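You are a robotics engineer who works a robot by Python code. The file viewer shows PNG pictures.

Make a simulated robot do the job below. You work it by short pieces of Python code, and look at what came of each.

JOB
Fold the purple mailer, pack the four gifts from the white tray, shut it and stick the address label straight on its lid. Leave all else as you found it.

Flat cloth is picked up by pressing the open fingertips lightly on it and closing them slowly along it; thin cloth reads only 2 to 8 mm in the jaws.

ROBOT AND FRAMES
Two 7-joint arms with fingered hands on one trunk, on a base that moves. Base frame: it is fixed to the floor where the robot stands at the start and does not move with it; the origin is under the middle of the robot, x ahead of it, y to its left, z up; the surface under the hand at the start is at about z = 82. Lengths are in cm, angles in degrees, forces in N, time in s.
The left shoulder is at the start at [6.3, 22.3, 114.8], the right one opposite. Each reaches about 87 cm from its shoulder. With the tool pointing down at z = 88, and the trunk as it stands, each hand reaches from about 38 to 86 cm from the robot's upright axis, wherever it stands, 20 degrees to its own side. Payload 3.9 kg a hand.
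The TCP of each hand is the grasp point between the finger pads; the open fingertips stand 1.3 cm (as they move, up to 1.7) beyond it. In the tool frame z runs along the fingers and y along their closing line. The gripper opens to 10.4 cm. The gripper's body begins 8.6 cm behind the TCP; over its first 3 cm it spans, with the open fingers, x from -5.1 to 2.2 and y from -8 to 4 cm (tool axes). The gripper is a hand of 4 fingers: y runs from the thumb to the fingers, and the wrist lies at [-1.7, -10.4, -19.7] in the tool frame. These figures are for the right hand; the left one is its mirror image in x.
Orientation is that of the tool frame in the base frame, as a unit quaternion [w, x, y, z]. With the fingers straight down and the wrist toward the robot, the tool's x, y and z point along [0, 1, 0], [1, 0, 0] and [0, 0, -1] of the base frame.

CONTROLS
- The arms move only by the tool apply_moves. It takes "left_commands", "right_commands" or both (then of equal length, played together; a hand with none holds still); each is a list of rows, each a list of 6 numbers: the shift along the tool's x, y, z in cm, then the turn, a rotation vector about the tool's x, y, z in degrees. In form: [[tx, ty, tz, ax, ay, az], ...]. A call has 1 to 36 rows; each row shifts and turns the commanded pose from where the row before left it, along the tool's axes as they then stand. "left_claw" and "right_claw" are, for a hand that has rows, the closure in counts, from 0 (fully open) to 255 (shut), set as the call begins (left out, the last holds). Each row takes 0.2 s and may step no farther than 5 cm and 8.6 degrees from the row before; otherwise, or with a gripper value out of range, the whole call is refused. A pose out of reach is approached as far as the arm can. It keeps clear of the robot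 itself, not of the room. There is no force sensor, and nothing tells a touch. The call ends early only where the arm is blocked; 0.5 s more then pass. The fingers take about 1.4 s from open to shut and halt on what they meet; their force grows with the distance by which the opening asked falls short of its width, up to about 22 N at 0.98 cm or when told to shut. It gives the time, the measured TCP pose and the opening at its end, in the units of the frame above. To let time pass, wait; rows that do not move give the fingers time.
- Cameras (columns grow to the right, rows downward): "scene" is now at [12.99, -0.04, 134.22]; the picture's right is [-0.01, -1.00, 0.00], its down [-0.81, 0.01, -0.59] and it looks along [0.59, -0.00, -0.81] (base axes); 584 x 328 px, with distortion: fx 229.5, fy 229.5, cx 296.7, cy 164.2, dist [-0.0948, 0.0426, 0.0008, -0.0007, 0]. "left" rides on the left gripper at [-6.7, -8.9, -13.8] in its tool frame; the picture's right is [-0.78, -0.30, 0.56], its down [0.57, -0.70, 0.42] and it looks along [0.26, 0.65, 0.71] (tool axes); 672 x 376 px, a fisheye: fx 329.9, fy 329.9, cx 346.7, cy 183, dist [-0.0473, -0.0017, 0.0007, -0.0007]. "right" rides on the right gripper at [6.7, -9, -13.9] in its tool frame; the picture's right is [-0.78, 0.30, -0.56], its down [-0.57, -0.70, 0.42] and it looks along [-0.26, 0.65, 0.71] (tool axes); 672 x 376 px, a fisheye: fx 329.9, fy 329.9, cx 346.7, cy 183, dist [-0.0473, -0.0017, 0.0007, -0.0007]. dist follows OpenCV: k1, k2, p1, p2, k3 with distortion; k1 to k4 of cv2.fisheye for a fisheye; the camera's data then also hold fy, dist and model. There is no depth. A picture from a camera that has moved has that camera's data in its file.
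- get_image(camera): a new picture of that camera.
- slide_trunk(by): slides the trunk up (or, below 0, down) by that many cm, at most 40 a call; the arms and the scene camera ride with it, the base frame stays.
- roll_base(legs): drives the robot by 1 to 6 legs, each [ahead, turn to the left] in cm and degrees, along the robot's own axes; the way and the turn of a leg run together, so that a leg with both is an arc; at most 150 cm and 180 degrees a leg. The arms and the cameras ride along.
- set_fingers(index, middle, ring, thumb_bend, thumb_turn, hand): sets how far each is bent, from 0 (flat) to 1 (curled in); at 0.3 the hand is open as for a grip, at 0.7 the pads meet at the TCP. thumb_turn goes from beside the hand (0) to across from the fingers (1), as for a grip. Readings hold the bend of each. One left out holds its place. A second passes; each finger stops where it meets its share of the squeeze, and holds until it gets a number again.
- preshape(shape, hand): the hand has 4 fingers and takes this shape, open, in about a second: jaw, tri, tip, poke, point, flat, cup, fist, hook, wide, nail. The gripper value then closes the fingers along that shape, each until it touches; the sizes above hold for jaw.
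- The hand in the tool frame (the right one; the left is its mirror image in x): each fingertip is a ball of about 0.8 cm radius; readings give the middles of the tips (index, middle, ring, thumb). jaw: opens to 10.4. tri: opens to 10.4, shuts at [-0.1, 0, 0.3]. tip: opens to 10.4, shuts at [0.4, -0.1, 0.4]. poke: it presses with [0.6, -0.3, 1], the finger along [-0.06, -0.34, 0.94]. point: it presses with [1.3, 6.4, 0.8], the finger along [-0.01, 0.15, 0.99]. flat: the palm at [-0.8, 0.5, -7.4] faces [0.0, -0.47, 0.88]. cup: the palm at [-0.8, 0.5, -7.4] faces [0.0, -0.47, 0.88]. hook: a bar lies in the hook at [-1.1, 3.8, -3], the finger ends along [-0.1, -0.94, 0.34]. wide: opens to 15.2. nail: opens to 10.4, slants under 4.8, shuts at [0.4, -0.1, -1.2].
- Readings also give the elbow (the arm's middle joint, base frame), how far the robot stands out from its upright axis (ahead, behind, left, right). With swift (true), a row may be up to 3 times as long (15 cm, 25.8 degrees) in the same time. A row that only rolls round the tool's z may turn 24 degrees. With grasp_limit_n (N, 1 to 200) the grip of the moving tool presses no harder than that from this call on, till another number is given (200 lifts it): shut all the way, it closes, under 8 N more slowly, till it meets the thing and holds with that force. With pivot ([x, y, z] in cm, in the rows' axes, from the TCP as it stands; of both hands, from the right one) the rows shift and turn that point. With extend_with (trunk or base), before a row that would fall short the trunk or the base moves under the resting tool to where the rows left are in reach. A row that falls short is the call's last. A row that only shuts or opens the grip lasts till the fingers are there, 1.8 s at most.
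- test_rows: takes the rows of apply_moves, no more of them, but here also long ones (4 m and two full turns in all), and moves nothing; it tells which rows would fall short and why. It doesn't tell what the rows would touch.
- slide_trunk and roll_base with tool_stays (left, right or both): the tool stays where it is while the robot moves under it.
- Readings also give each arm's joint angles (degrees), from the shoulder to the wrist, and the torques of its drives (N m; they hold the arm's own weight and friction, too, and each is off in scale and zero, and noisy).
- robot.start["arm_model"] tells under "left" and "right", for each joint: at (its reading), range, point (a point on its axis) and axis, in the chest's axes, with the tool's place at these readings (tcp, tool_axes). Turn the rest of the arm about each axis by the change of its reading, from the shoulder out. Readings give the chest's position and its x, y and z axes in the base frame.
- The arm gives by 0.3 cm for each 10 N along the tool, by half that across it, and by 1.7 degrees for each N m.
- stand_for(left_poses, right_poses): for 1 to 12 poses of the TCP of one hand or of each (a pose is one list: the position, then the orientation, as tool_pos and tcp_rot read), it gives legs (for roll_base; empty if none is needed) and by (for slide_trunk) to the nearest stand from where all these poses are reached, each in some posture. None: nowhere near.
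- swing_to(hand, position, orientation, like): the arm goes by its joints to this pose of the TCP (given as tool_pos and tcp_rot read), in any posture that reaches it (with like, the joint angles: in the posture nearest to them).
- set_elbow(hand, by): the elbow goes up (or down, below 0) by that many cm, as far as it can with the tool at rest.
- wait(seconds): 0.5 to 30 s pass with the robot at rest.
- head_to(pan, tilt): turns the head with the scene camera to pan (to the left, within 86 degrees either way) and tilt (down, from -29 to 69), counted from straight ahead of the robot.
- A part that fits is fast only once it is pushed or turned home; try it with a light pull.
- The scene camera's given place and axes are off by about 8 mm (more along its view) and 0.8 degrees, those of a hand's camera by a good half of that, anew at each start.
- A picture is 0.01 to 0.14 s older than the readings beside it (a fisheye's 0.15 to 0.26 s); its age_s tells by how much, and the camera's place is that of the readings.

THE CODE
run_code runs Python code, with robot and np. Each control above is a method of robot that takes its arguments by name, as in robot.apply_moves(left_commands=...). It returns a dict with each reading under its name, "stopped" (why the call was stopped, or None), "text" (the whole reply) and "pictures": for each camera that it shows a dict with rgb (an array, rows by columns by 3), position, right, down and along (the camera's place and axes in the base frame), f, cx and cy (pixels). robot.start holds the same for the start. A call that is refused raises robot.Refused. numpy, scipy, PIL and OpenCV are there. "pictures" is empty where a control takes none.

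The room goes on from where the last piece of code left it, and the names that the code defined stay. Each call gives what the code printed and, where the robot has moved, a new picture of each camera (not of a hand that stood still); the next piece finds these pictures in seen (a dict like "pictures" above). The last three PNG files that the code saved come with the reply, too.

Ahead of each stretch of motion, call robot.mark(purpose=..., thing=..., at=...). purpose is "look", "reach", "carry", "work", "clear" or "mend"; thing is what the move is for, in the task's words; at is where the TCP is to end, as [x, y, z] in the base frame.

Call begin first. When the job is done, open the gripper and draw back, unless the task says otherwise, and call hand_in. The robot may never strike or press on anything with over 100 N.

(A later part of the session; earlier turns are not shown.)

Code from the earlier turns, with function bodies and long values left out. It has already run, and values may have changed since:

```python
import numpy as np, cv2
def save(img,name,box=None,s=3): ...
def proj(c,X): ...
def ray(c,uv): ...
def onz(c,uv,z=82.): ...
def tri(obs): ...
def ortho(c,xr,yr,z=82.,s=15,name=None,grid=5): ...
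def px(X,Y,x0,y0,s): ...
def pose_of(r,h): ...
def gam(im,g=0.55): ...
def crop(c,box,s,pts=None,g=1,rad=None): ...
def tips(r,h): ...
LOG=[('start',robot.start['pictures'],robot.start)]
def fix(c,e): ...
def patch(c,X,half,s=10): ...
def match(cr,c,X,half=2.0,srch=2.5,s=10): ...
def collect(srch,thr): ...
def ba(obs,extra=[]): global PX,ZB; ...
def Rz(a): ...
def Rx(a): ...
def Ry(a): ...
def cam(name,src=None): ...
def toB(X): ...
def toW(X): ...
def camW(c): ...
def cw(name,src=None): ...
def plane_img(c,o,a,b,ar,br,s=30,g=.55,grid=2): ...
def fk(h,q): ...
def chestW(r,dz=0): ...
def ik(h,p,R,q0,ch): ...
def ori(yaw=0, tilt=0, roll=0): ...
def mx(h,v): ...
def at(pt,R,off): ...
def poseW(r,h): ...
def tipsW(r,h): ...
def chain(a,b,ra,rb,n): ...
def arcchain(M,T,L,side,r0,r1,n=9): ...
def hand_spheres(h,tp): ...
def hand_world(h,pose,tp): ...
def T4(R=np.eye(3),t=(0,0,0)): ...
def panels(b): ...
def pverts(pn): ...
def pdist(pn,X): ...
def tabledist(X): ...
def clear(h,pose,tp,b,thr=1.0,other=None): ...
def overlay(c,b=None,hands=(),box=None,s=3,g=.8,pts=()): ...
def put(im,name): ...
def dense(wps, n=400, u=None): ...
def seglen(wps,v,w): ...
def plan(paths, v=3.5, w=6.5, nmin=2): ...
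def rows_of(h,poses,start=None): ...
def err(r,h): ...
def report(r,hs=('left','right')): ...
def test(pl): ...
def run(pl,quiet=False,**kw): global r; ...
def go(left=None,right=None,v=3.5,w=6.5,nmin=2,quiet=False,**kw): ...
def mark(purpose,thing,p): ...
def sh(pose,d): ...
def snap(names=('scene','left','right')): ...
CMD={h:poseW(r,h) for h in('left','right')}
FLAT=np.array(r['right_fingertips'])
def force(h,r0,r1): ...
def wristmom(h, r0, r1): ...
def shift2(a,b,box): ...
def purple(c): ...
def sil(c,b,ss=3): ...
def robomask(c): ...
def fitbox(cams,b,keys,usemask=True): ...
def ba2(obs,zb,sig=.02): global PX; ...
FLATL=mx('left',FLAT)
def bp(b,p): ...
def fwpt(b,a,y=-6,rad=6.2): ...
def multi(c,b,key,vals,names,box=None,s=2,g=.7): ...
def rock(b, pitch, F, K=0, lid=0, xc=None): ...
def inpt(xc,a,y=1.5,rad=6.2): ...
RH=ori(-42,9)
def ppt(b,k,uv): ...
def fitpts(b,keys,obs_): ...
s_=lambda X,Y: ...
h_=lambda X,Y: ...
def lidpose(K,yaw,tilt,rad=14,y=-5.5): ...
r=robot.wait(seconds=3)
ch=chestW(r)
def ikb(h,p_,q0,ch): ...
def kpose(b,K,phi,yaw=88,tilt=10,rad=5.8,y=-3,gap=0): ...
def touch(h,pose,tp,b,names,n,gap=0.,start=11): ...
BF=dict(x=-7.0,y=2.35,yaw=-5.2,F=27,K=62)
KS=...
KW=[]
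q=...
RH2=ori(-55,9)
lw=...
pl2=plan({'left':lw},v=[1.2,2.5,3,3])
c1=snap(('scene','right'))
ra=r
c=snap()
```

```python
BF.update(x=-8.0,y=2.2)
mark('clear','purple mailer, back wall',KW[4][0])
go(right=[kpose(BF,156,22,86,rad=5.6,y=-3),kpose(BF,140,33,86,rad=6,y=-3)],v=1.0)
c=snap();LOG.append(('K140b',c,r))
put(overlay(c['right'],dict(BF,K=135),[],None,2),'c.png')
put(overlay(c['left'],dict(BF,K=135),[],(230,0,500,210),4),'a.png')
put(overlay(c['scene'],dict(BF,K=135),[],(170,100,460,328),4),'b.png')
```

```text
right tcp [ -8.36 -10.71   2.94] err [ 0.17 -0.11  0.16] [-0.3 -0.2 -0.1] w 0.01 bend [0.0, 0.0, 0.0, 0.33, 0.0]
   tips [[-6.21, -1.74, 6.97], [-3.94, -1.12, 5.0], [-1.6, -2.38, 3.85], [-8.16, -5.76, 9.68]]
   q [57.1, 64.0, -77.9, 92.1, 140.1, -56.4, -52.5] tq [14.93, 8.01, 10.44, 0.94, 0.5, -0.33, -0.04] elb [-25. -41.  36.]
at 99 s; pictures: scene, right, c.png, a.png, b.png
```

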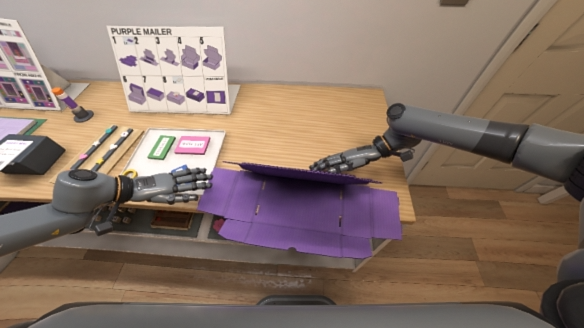

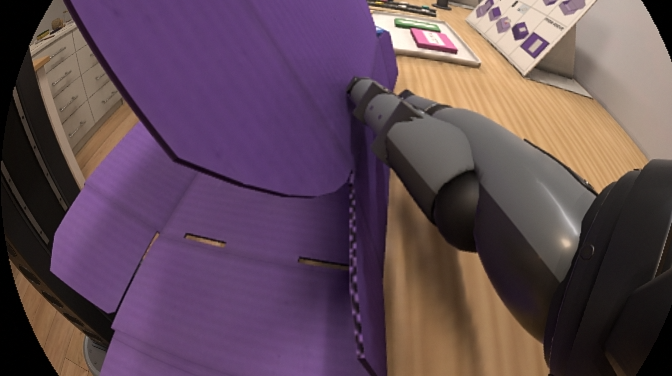

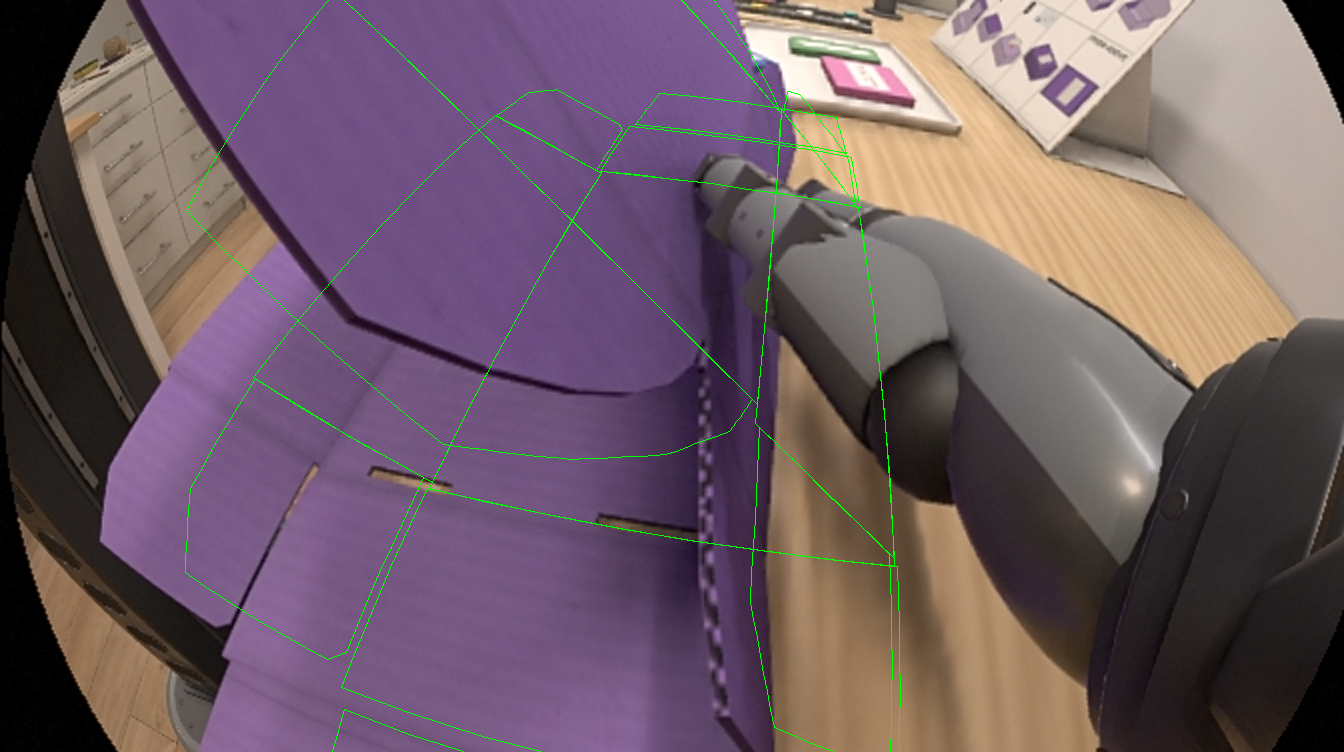

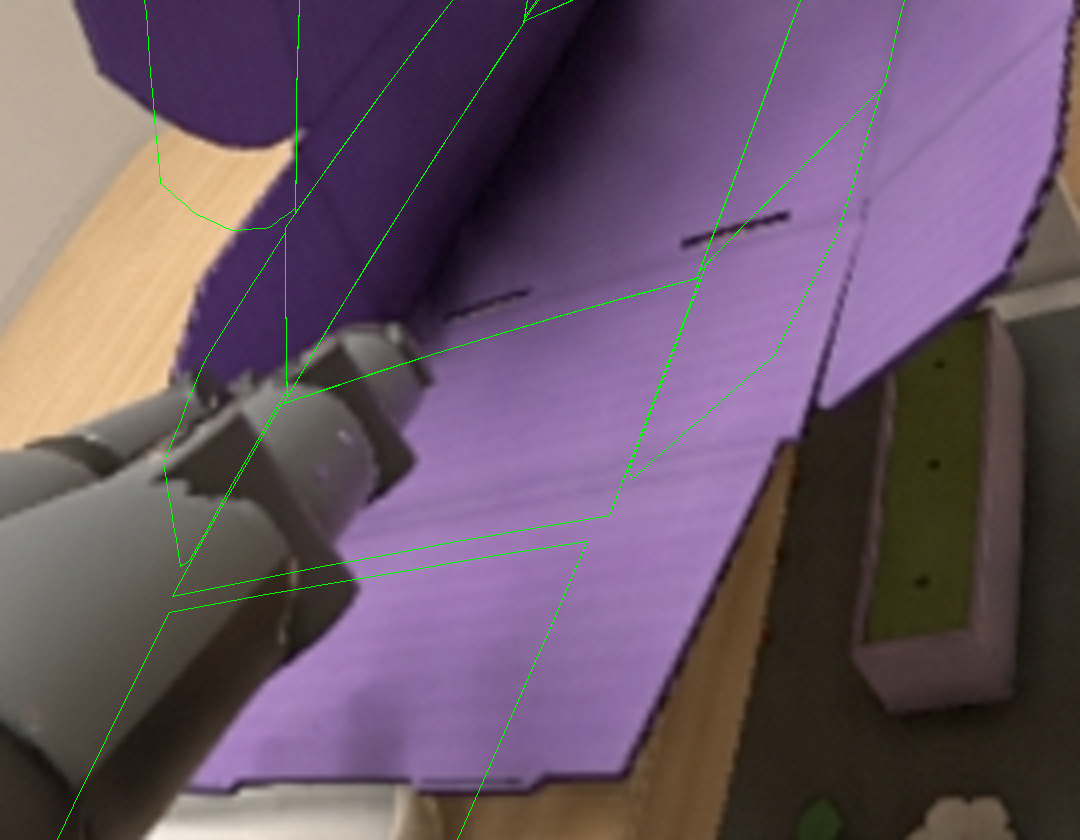

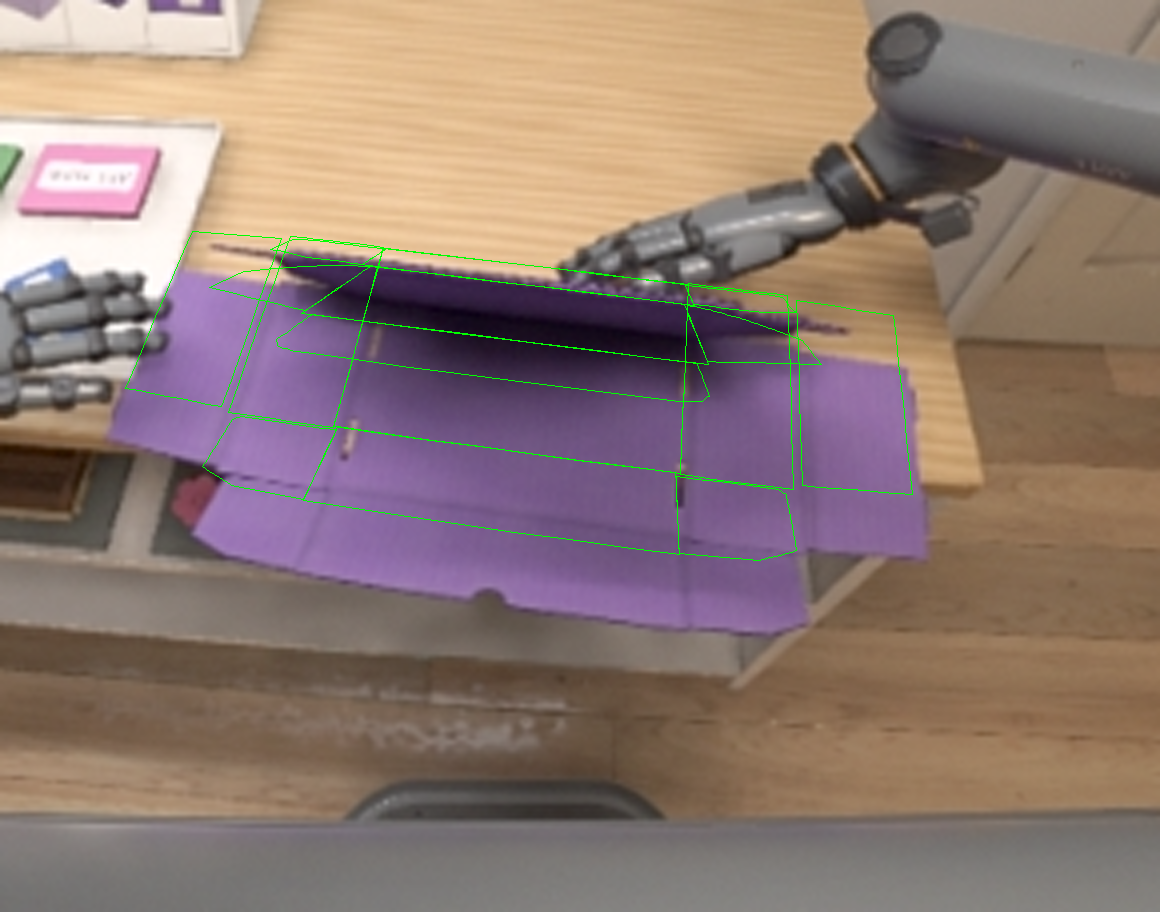

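```python
s_=lambda X,Y:px(X,Y,170,100,4);cs,cr,cl=c['scene'],c['right'],c['left'];l_=lambda X,Y:px(X,Y,230,0,4)
OB=[(cs,'ir',(7.4,-7.7),s_(907,367)),(cs,'ir',(-7.4,-7.7),s_(926,556)),(cs,'il',(7.4,7.7),s_(183,272)),(cs,'il',(-7.4,7.7),s_(110,435)),(cs,'F',(-7.8,0),s_(489,603)),(cs,'dr',(12.5,-6.9),s_(850,330)),(cs,'dl',(12.5,6.9),s_(210,246)),
(cr,'base',(-8,-12.4),h_(315,467)),(cr,'or',(-8.1,-7.9),h_(222,658)),(cr,'dr',(7,-6.9),h_(352,320)),(cr,'K',(7.9,-12.1),h_(703,365)),(cl,'base',(-8,12.4),l_(866,203)),(cl,'il',(-7.4,7.7),l_(628,772)),(cl,'lid',(0,11.4),l_(303,135))]
BX=fitpts(dict(x=-12.5,y=2,yaw=-5,F=27,K=115),['x','y','yaw','K','lid','F','ol'],OB)
put(overlay(c['scene'],BX,[],(170,100,460,328),4),'b.png')
put(overlay(c['right'],BX,[],None,2),'c.png')
```

```text
{'x': -12.88, 'y': 1.99, 'yaw': -4.83, 'K': 106.97, 'lid': 16.88, 'F': 29.36, 'ol': 6.52} res [0.2 1.4 2.9 2.8 0.4 0.7 2.  3.6 2.7 0.9 5.  4.2 0.6 1.5]
at 99 s; pictures: b.png, c.png
```

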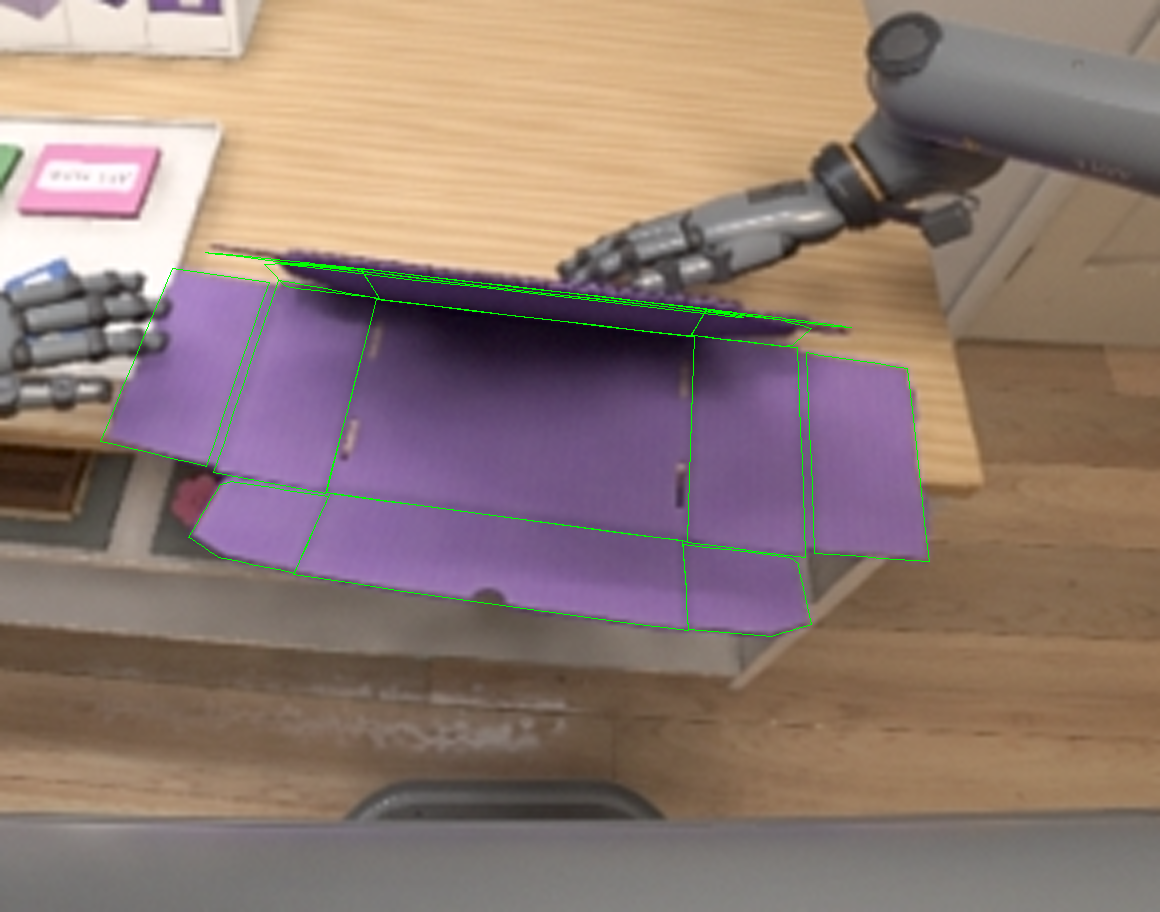

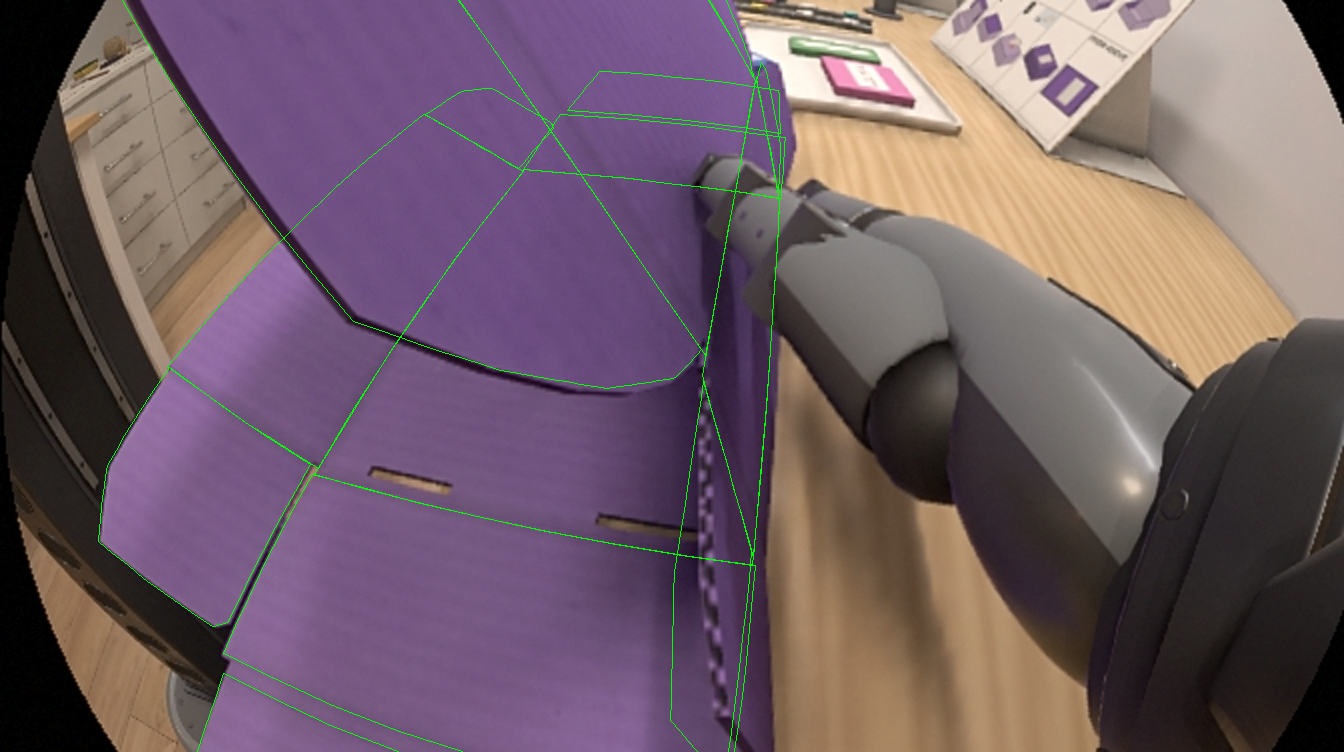

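```python
BF=dict(x=-12.9,y=2.0,yaw=-4.8,F=29,K=80,lid=12,ol=5)
R1=Ry(20)@ori(84,10)
rw=[sh(CMD['right'],[2.5,-.3,.6]),at([2.2,-6,6.5],R1,FLAT[1]),at([3,-17,7.5],Ry(8)@ori(84,10),FLAT[1])]
for p_ in rw:print(clear('right',p_,FLAT,dict(BF,K=72),2))
mark('clear','purple mailer, back wall',rw[-1][0])
go(right=rw,v=[1.2,2,3])
c=snap();LOG.append(('Krest',c,r))
BX=fitbox([c['scene'],c['right']],BF,['K','lid','x','yaw','eKr','eKl']);print(BX)
put(overlay(c['scene'],BX,[],(170,40,460,300),4),'b.png')
put(overlay(c['right'],BX,[],None,2),'c.png')
put(overlay(c['left'],BX,[],(150,0,500,260),4),'a.png')
```

```text
['K-index -0.1', 'lid-index -1.1', 'eKr-thumb 0.9', 'dr-thumb -1.7']
['lid-thumbtip 0.1', 'dr-thumbtip 0.0']
[]
right tcp [  0.53 -26.76   4.81] err [ 0.1  -0.04  0.35] [-0.1  0.1  0.1] w 0.01 bend [0.0, 0.0, 0.0, 0.7, 0.0]
   tips [[0.3, -17.62, 9.01], [3.16, -16.88, 8.14], [5.82, -18.0, 8.11], [-2.25, -21.62, 10.93]]
   q [52.7, 72.7, -68.8, 78.8, 139.2, -63.7, -81.8] tq [15.51, 11.08, 9.93, -0.46, 0.38, -0.07, 0.14] elb [-28. -44.  38.]
{'x': -12.95, 'y': 2.0, 'yaw': -5.41, 'F': 29, 'K': 82.98, 'lid': 13.0, 'ol': 5, 'eKr': -6.78, 'eKl': -4.21}
at 102 s; pictures: scene, right, b.png, c.png, a.png
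```

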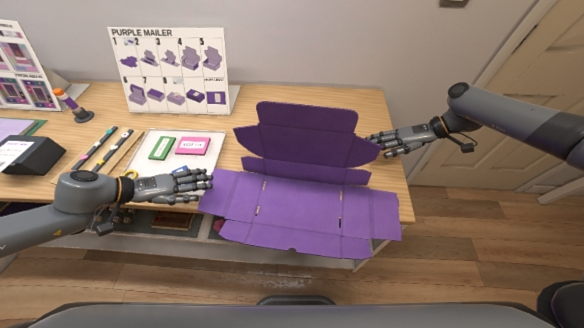

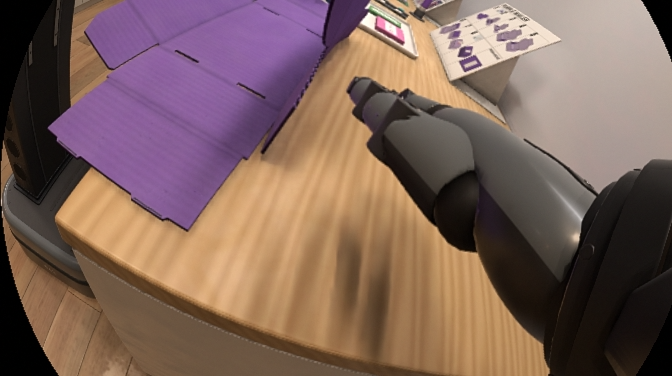

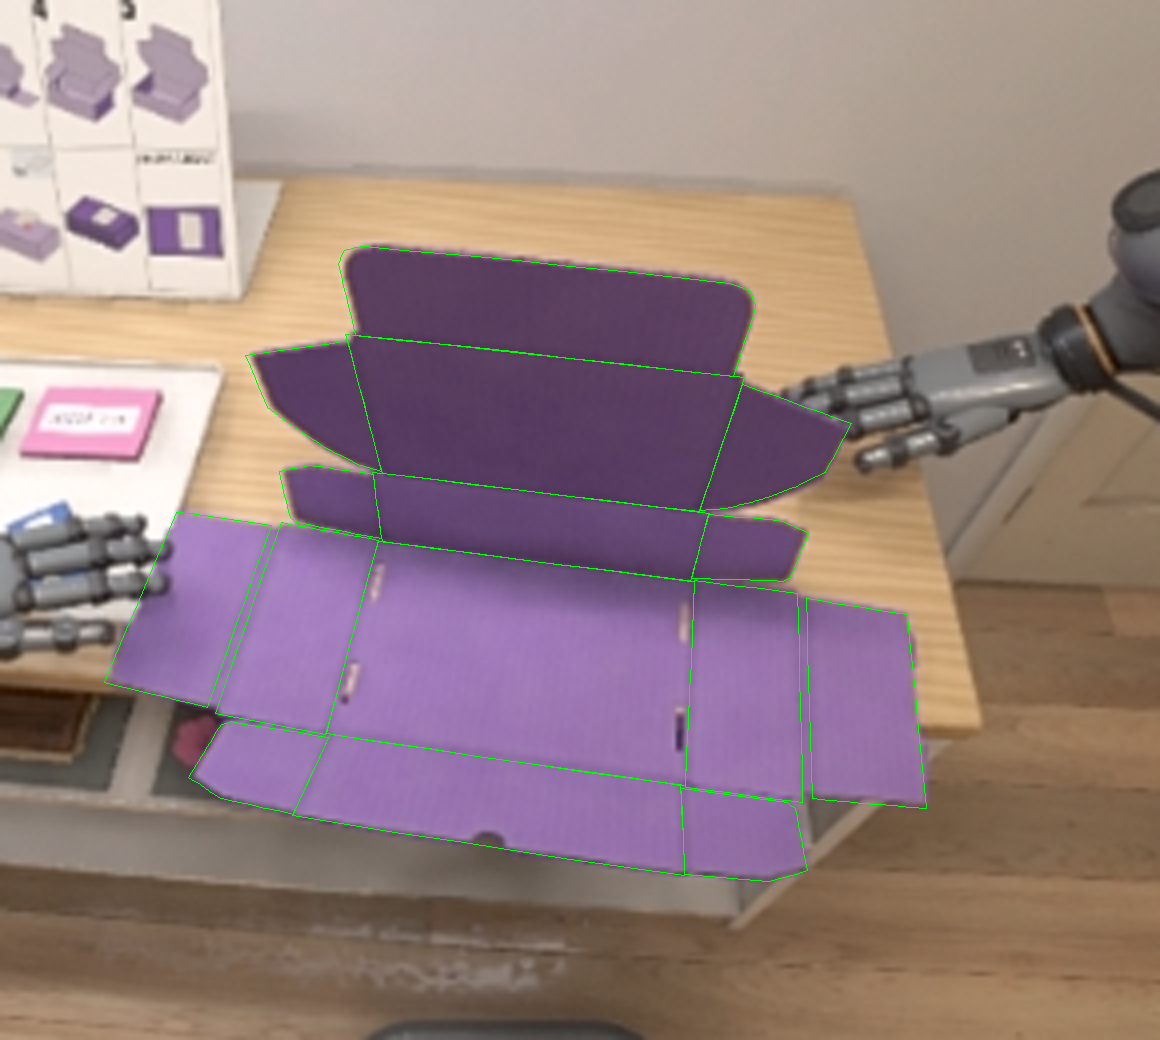

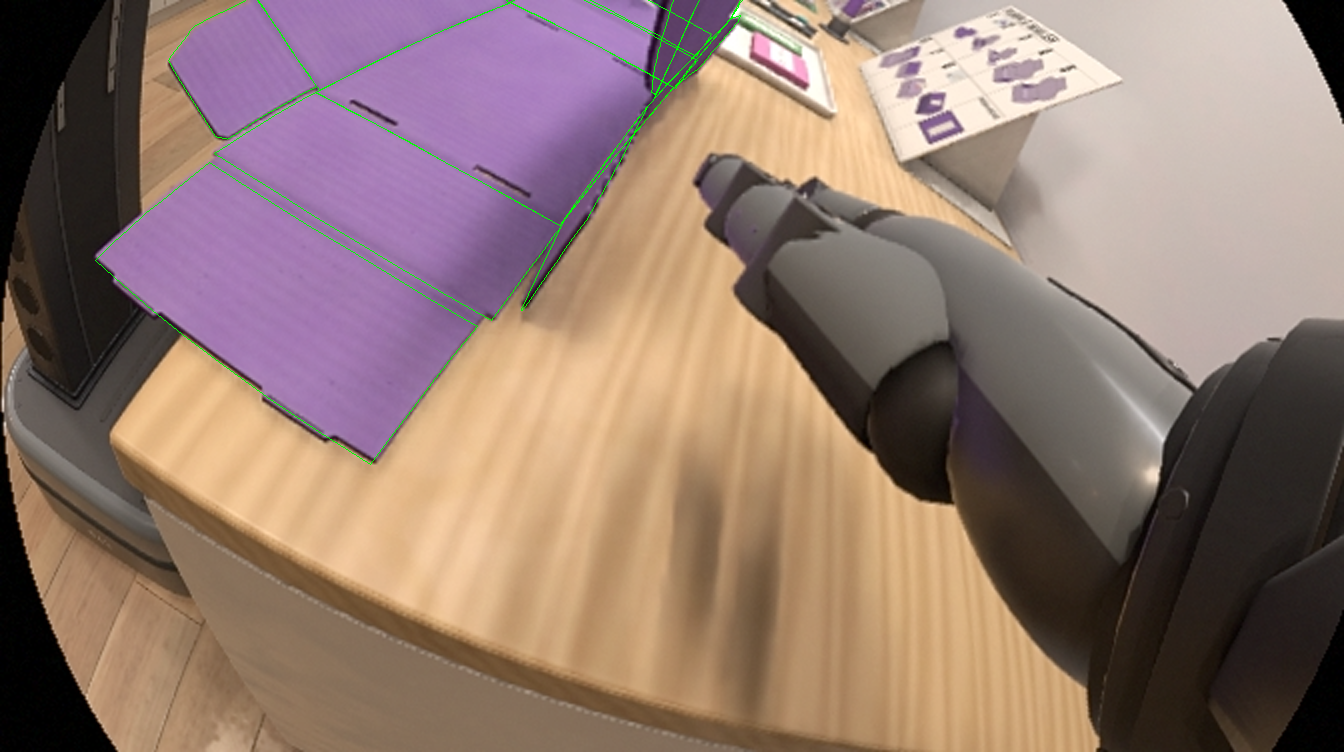

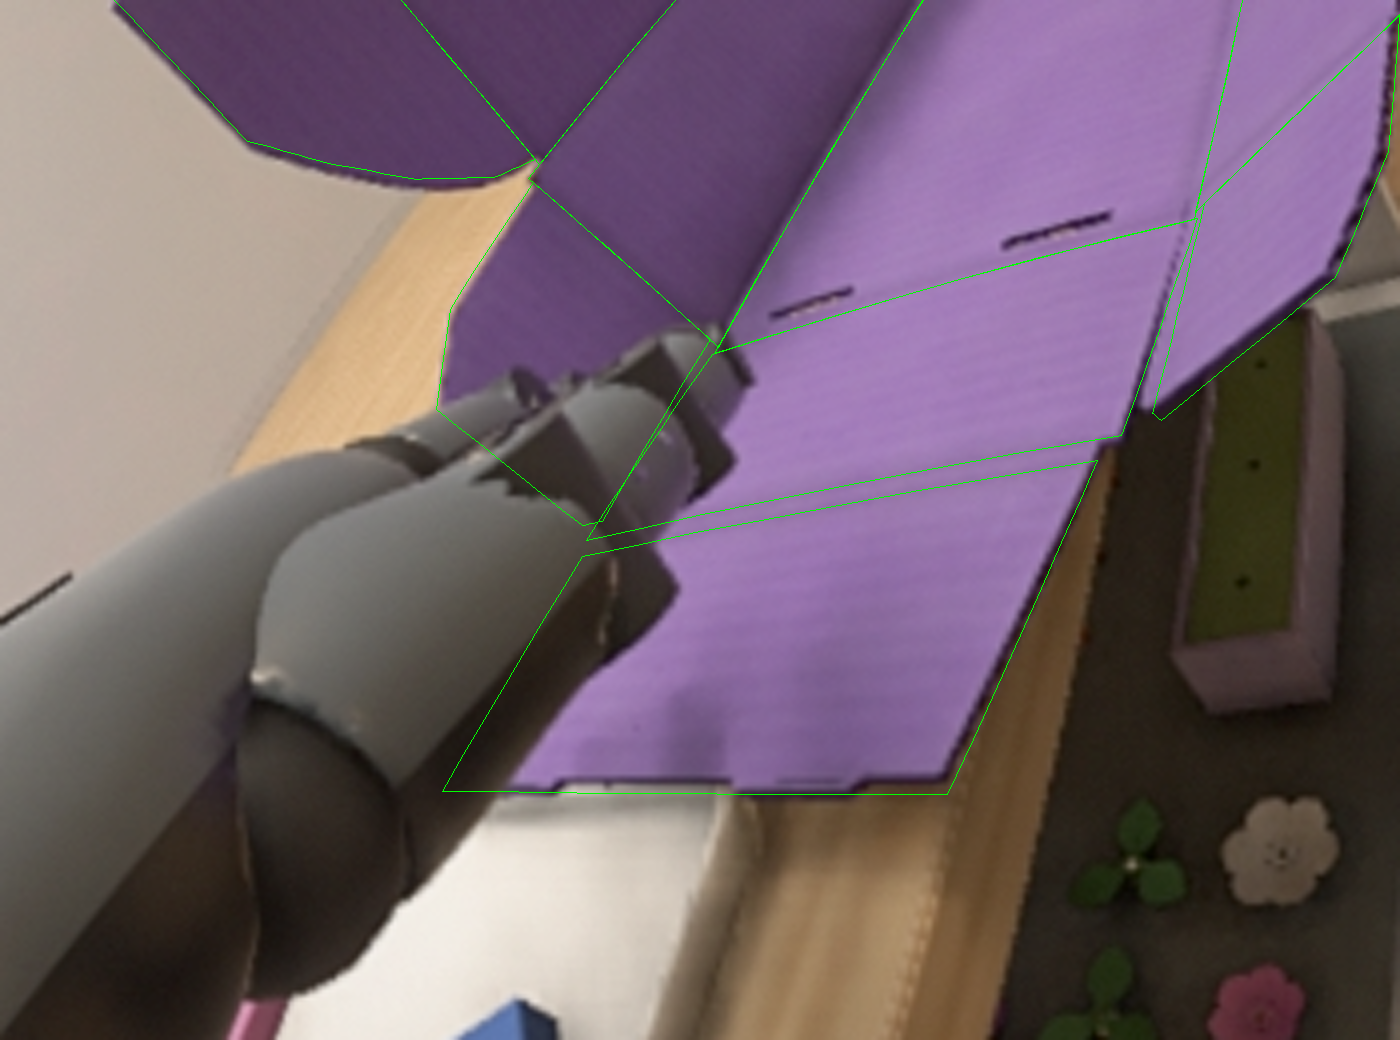

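```python
BF=dict(x=-12.95,y=2.0,yaw=-5.3,F=29,K=83,lid=13,ol=5,eKr=-6,eKl=-4)
mark('reach','purple mailer, front wall',CMD['right'][0])
r=robot.roll_base(legs=[[-8,0]],tool_stays='both');print(r['stopped'],r['robot x, y, heading'],chestW(r)[0])
report(r)
CMD={h:poseW(r,h) for h in CMD}
ch=chestW(r)
def bR(b,R): return Rz(b['yaw'])@R
def fpose(b,F,yaw=68,tilt=10,phi=0,rad=6.3,y=0,gap=0):
    b=dict(b,F=F);M=panels(b)['F'][0];n=-M[:3,2]
    return touch('right',at(ppt(b,'F',(-rad,y)),bR(b,Ry(phi)@ori(yaw,tilt)),FLAT[2]),FLAT,b,['F','eFr'],n,gap+.05,4)
for X,Y,yaw,tilt,phi in[(4.2,5,-90,4,0),(4.2,5,-90,4,6),(4.0,7,-88,0,4),(4.0,5,-92,0,0)]:
    pa=at(bp(BF,[X,Y,.9]),bR(BF,Ry(phi)@ori(yaw,tilt)),FLATL[1])
    print(X,Y,yaw,tilt,phi,[(F,[x for x in clear('left',pa,FLATL,dict(BF,F=F),.8) if not x.startswith(('base','table'))]) for F in(135,150)])
q=r['right_joint angles']
for F in(29,50,75,100,125,150):
    p_=fpose(BF,F);q,e,pts=ikb('right',p_,q,ch)
    print(F,np.round(p_[0]+p_[1]@FLAT[2],1),clear('right',p_,FLAT,dict(BF,F=F),.8,hand_world('left',pa,FLATL)),np.round(q),round(e,2))
```

```text
None [-9.69, -26.31, -7.4] [-62.31433527   0.37949944  40.59      ]
left tcp [-16.41  35.     3.12] err [-0.09 -0.23 -0.18] [-0.2 -0.1 -0.4] w 0.02 bend [0.0, 0.0, 0.0, 0.7, 0.0]
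   tips [[-12.62, 26.57, 7.13], [-9.7, 27.34, 6.73], [-8.01, 29.67, 7.05], [-17.08, 28.65, 8.69]]
   q [11.4, 84.5, -46.6, 93.3, -36.7, 36.3, 87.7] tq [10.55, 13.09, 8.46, 0.38, 0.89, 0.07, 0.11] elb [-53.  52.  37.]
right tcp [  0.7  -26.67   4.84] err [0.28 0.06 0.38] [-0.2  0.1  0. ] w 0.01 bend [0.0, 0.0, 0.0, 0.7, 0.0]
   tips [[0.5, -17.51, 9.02], [3.35, -16.78, 8.15], [6.02, -17.91, 8.12], [-2.06, -21.51, 10.95]]
   q [60.7, 53.3, -67.4, 46.8, 135.5, -76.1, -85.9] tq [18.93, 10.86, 8.17, 0.19, 0.46, -0.17, 0.12] elb [-29. -38.  35.]
4.2 5 -90 4 0 [(135, ['K-ringtip 0.3', 'eKl-palm 0.6']), (150, ['F-thumbtip -0.4', 'K-ringtip 0.3', 'eFl-thumb 0.2', 'eKl-palm 0.6'])]
4.2 5 -90 4 6 [(135, ['K-ringtip 0.3', 'eKl-palm -0.0']), (150, ['F-thumbtip -0.1', 'K-ringtip 0.3', 'eFl-thumb 0.5', 'eKl-palm -0.0'])]
4.0 7 -88 0 4 [(135, ['K-ringtip 0.5', 'eKl-ring 0.8']), (150, ['F-thumbtip -0.3', 'K-ringtip 0.5', 'eFl-thumbtip -0.0', 'eKl-ring 0.8'])]
4.0 5 -92 0 0 [(135, ['K-ringtip 0.5', 'eKl-palm 0.5']), (150, ['F-thumbtip -0.5', 'K-ringtip 0.5', 'eFl-thumb 0.3', 'eKl-palm 0.5'])]
29 [-27.3   3.3   1.6] ['F-ring 0.1'] [  77.   56. -124.  139.  162.   42.  -84.] 0.0
50 [-25.8   3.2   4.2] ['F-ring 0.1'] [  91.   52. -131.  142.  162.   44.  -73.] 0.0
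75 [-23.4   3.    6. ] ['F-ringtip 0.1'] [ 100.   50. -135.  142.  161.   42.  -66.] 0.0
100 [-20.7   2.7   6.5] ['F-ringtip 0.1'] [ 103.   50. -136.  140.  159.   38.  -61.] 0.0
125 [-18.    2.5   5.8] ['F-ringtip 0.1'] [ 103.   50. -137.  135.  157.   34.  -58.] 0.0
150 [-15.9   2.3   4. ] ['F-ringtip 0.1'] [ 100.   50. -135.  130.  154.   31.  -57.] 0.0
at 104 s; pictures: scene
```

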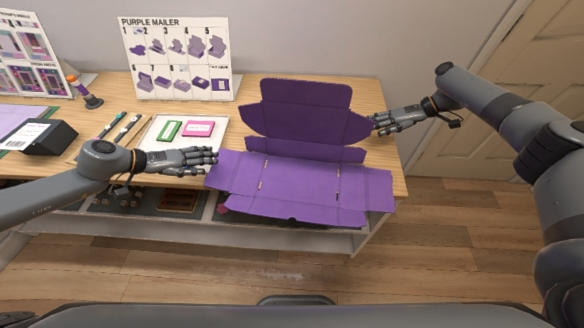

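```python
RA=bR(BF,Ry(4)@ori(-90,4))
lw=[at(bp(BF,[1,20,6]),bR(BF,ori(-70,7)),FLATL[1]),at(bp(BF,[2,12,4.5]),bR(BF,ori(-86,5)),FLATL[1]),at(bp(BF,[3.2,6.5,3.2]),RA,FLATL[1]),at(bp(BF,[3.9,5,1.6]),RA,FLATL[1]),at(bp(BF,[3.9,5,-.9]),RA,FLATL[1])]
f0=fpose(BF,29,gap=.5,y=-1)
rw=[at([0,-24,9.5],ori(82,10),FLAT[1]),at([-16,-25,9],ori(75,10),FLAT[1]),at([-31,-13,5],ori(66,10),FLAT[1]),sh(f0,[-3,-2.5,-.2]),f0]
pl=plan({'left':lw,'right':rw},v=[3.5,3.5,3.5,3,1.0]);t=test(pl)
for a,b_ in zip(pl['right'],pl['left']):
    x=clear('right',a,FLAT,BF,1,hand_world('left',b_,FLATL))+[x for x in clear('left',b_,FLATL,BF,.7) if not x.startswith(('base','table'))]
    if x:print(x)
FW=[fpose(BF,F,y=-1) for F in(50,75,100,122,140,155)]
CM0=dict(CMD)
t=robot.test_rows(right_commands=rows_of('right',rw+FW));print(t['text'][:500])
```

```text
25 rows: right hand would fall short: row 16, 17 (row 16: joint 4, 5 at its end (1 is at the shoulder); short by 1.9 cm and 1.0 degrees; another posture of the arm reaches the last pose; with extend_with the robot looks for a place from which the rows are in reach)
left fingertips at the last pose, as now bent (base frame): [[42.2, -28.3, 82.1], [44.6, -30.0, 81.4], [47.5, -29.9, 81.7], [41.1, -23.7, 84.2]]
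right fingertips at the last pose, as now bent (base frame): [[20.5, -27.2, 83.3], [23.3, -28.2, 82.9], [25.0, -30.5, 83.2], [16.0, -29.2, 84.8]]
['eFr-ringtip 0.2']
['F-ringtip 0.2', 'eFr-ringtip 0.3']
['K-ringtip 0.7', 'eKl-palm 0.6']
['K-ringtip 0.6', 'eKl-palm 0.5']
['K-ringtip 0.6', 'eKl-palm 0.5']
['K-ringtip 0.5', 'eKl-palm 0.4']
['K-ring 0.4', 'eKl-palm 0.3']
['F-ring 0.6', 'K-ring 0.4', 'eKl-palm 0.3']
right hand would fall short: row 4 (row 4: joint 4, 5 at its end (1 is at the shoulder); short by 10.0 cm and 3.0 degrees; another posture of the arm reaches the last pose; with extend_with the robot looks for a place from which the rows are in reach)
right fingertips at the last pose, as now bent (base frame): [[32.0, -30.4, 85.7], [34.9, -31.4, 85.3], [36.6, -33.7, 85.6], [27.5, -32.4, 87.2]]
at 104 s; pictures: scene
```

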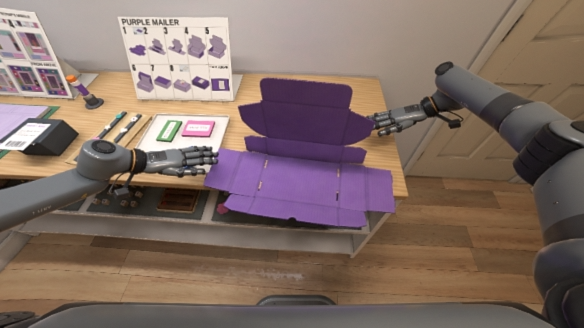

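```python
mark('reach','purple mailer, front wall',f0[0])
r=robot.set_elbow(hand='right',by=-9);print(r['stopped']);report(r,['right'])
pl=plan({'left':lw,'right':rw},v=[3.5,3.5,3.5,3,1.0]);t=test(pl)
t=robot.test_rows(right_commands=rows_of('right',pl['right'][::2]+[f0]+FW));print(t['text'][:500])
```

```text
None
right tcp [  0.69 -26.66   4.8 ] err [-0.01  0.01 -0.04] [0.1 0.1 0. ] w 0.01 bend [0.0, 0.0, 0.0, 0.7, 0.0]
   tips [[0.49, -17.51, 8.99], [3.35, -16.78, 8.12], [6.01, -17.91, 8.09], [-2.06, -21.51, 10.93]]
   q [43.2, 36.9, -11.3, 50.4, 85.8, -93.8, -77.6] tq [18.84, 11.08, 5.6, 6.21, 0.54, 0.05, 0.15] elb [-31. -34.  27.]
25 rows: right hand would fall short: row 16, 17, 18, 19, 20, 21, 22, 23, 24 (row 16: joint 4 at its end (1 is at the shoulder); short by 1.5 cm and 0.0 degrees; another posture of the arm reaches the last pose; with extend_with the robot looks for a place from which the rows are in reach)
left fingertips at the last pose, as now bent (base frame): [[42.2, -28.3, 82.1], [44.6, -30.0, 81.4], [47.5, -29.9, 81.7], [41.1, -23.7, 84.2]]
right fingertips at the last pose, as now bent (base frame): [[20.5, -27.2, 83.3], [23.3, -28.2, 82.9], [25.0, -30.5, 83.2], [16.0, -29.2, 84.8]]
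right hand would fall short: row 9, 10 (row 9: joint 4, 5 at its end (1 is at the shoulder); short by 3.0 cm and 1.0 degrees; another posture of the arm reaches the last pose; with extend_with the robot looks for a place from which the rows are in reach)
right fingertips at the last pose, as now bent (base frame): [[32.0, -30.4, 85.7], [34.9, -31.3, 85.3], [36.6, -33.7, 85.6], [27.5, -32.4, 87.2]]
at 106 s; pictures: scene
```

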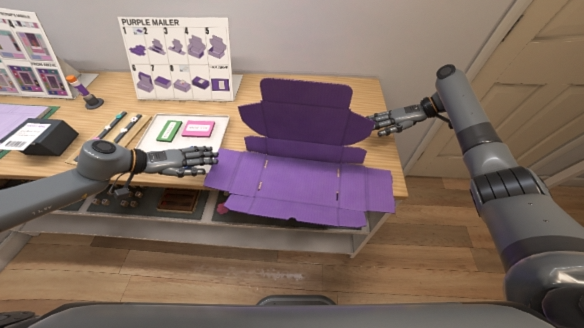

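```python
f0=fpose(BF,29,yaw=72,tilt=15,gap=.5,y=-1)
FW=[fpose(BF,F,yaw=yw,tilt=tl,y=-1) for F,yw,tl in((50,72,15),(75,72,14),(100,72,12),(122,72,10),(140,72,9),(155,72,8))]
rw=[at([0,-24,9],ori(82,12),FLAT[1]),at([-18,-28,7.5],ori(80,15),FLAT[1]),at([-33,-20,2],ori(74,17),FLAT[1]),sh(f0,[-3,-3.5,-.8]),f0]
pl=plan({'left':lw,'right':rw},v=[3.5,3.5,3.5,3.2,1.0]);t=test(pl)
for a,b_ in zip(pl['right'],pl['left']):
    x=clear('right',a,FLAT,BF,1,hand_world('left',b_,FLATL))
    if x:print(x)
t=robot.test_rows(right_commands=rows_of('right',pl['right'][::2]+[f0]+FW));print(t['text'][:500])
```

```text
27 rows: every row is in reach
left fingertips at the last pose, as now bent (base frame): [[42.2, -28.3, 82.2], [44.6, -29.9, 81.5], [47.5, -29.9, 81.7], [41.1, -23.7, 84.3]]
right fingertips at the last pose, as now bent (base frame): [[20.3, -27.6, 83.3], [23.2, -28.3, 83.0], [25.1, -30.6, 83.2], [15.9, -30.0, 84.4]]
['F-ring 0.6']
every row is in reach
right fingertips at the last pose, as now bent (base frame): [[31.8, -30.8, 85.7], [34.7, -31.5, 85.3], [36.6, -33.7, 85.6], [27.5, -33.0, 87.4]]
at 106 s; pictures: scene
```

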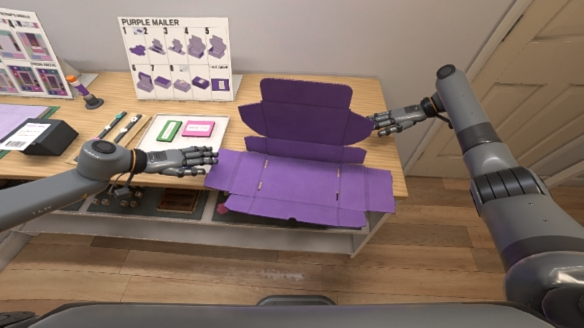

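```python
mark('reach','purple mailer, front wall',f0[0])
run(pl)
c=snap();LOG.append(('F_pre',c,r))
put(overlay(c['scene'],BF,[],(170,40,460,300),4,pts=list(tipsW(r,'left'))+list(tipsW(r,'right'))),'b.png')
put(overlay(c['left'],BF,[],None,2),'a.png')
```

```text
left tcp [-8.7  16.57 -2.37] err [ 0.21 -0.32  0.76] [-2.5 -0.4  0.1] w 9.6 bend [0.01, 0.0, 0.0, 0.7, 0.0]
   tips [[-10.89, 7.58, 1.21], [-8.39, 6.11, 0.96], [-5.51, 6.89, 0.87], [-13.0, 11.84, 3.2]]
   q [47.0, 43.9, -66.5, 55.4, -57.1, 65.9, 81.0] tq [12.39, 7.59, 3.15, -0.01, -1.18, -0.4, 0.14] elb [-35.  39.  28.]
right tcp [-34.67  -4.27  -3.51] err [-0.06 -0.16  0.07] [ 0.2  0.  -0. ] w 0.01 bend [0.0, 0.0, 0.0, 0.7, 0.0]
   tips [[-32.86, 4.31, 1.43], [-29.81, 4.16, 1.06], [-27.64, 2.28, 1.33], [-36.77, 1.21, 2.58]]
   q [-42.5, 14.9, -26.2, 136.5, 39.3, -58.7, -57.5] tq [-1.2, 0.83, 0.07, 8.92, 0.27, 0.65, 0.14] elb [-73. -27.  19.]
at 113 s; pictures: scene, right, left, b.png, a.png
```

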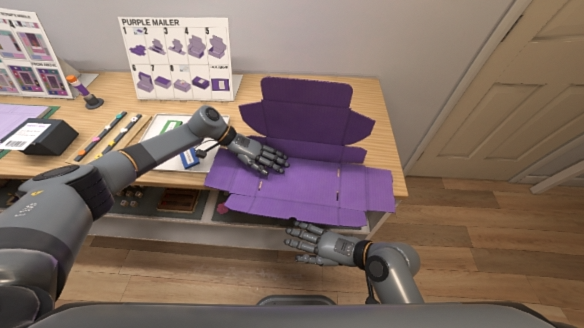

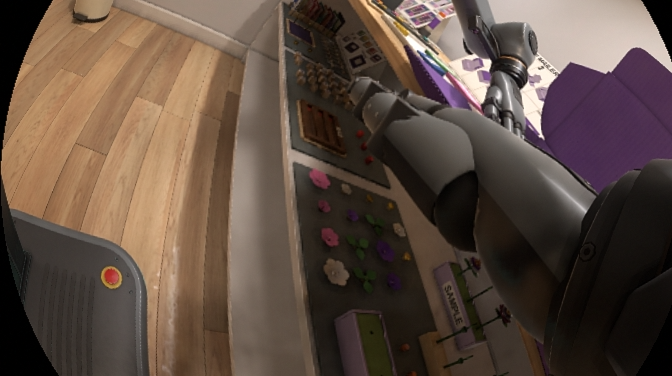

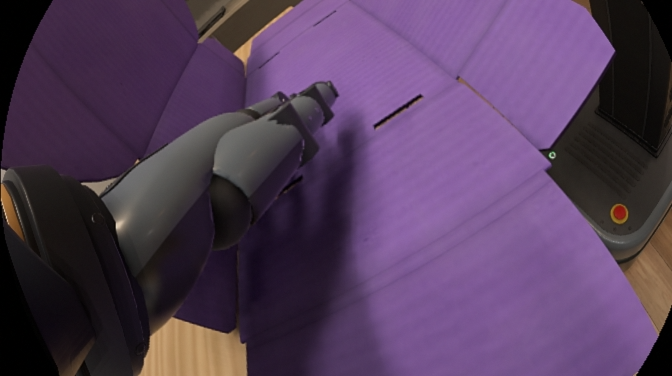

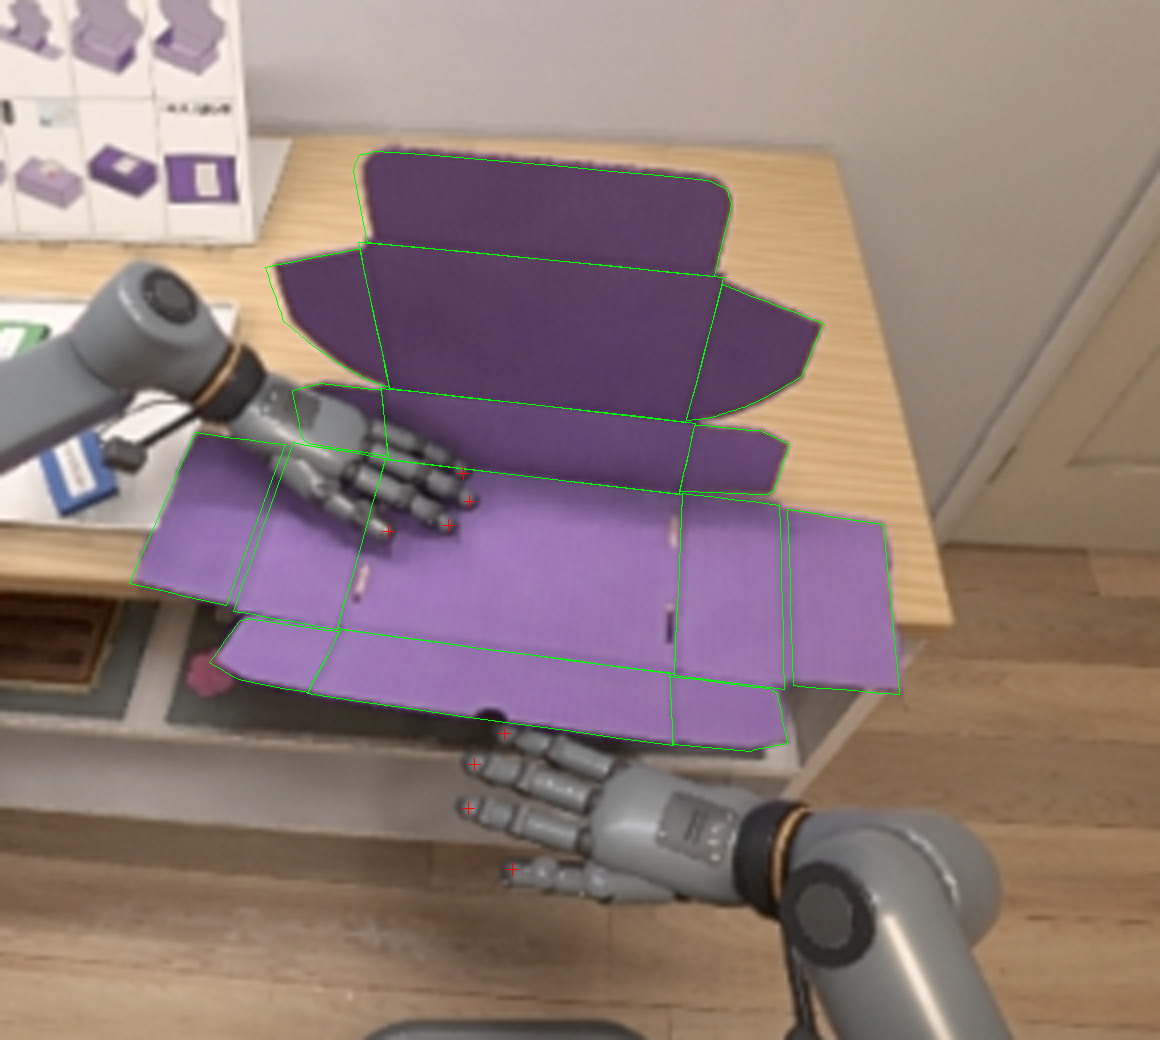

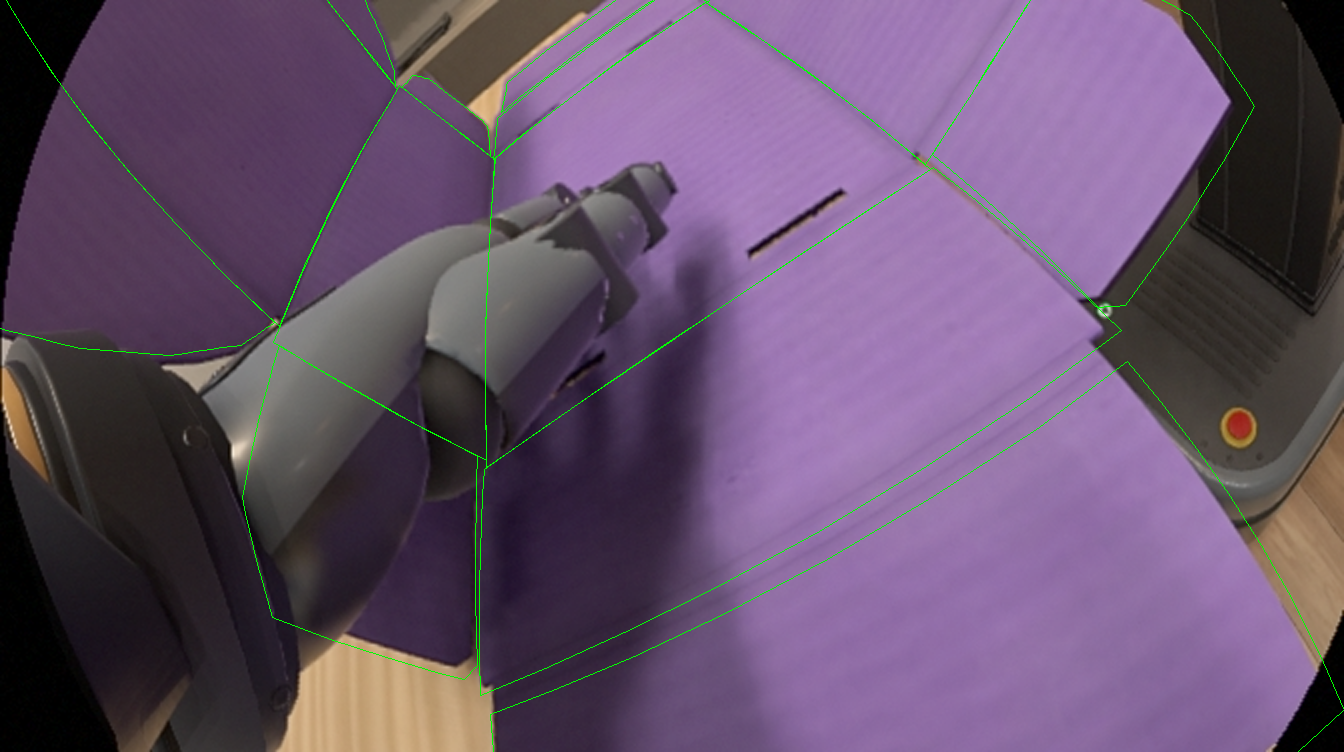

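```python
mark('work','purple mailer, front wall',FW[-1][0]);ra=r
go(right=FW,v=[1.3,1.3,1.3,1.2,1.0,.8]);report(r,['left']);print(r['right_fingertips'])
c=snap();LOG.append(('F150',c,r))
put(overlay(c['scene'],dict(BF,F=150),[],(170,40,460,300),4),'b.png')
put(multi(c['left'],BF,'F',[135,143,151],['F','eFl','base']),'a.png')
put(multi(c['right'],BF,'F',[135,143,151],['F','eFr','base']),'c.png')
```

```text
right tcp [-23.2   -5.73   0.29] err [-0.28 -0.05  0.39] [ 0.9 -1.3  0.8] w 0.01 bend [0.0, 0.0, 0.0, 0.7, 0.0]
   tips [[-21.4, 3.32, 4.3], [-18.36, 3.18, 3.87], [-16.14, 1.46, 4.59], [-25.24, 0.31, 5.85]]
   q [-17.7, 12.7, -20.1, 129.5, 38.0, -74.2, -44.0] tq [4.79, 0.46, 3.46, 5.73, -0.78, 1.64, 0.65] elb [-60. -27.  13.]
left tcp [-8.53 16.63 -2.34] err [ 0.38 -0.25  0.79] [-2.5 -0.6  0.9] w 9.6 bend [0.01, 0.0, 0.01, 0.7, 0.0]
   tips [[-10.61, 7.61, 1.23], [-8.03, 6.26, 0.8], [-5.24, 7.11, 0.83], [-12.78, 11.84, 3.21]]
   q [47.1, 43.7, -66.5, 55.1, -57.0, 65.7, 81.5] tq [11.47, 7.63, 1.63, 0.31, -1.71, 0.32, -0.03] elb [-35.  39.  27.]
[[1.74, 9.59, -2.51], [-1.12, 10.53, -1.88], [-3.84, 9.91, -2.67], [4.11, 5.65, -4.77]]
at 116 s; pictures: scene, right, b.png, a.png, c.png
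```

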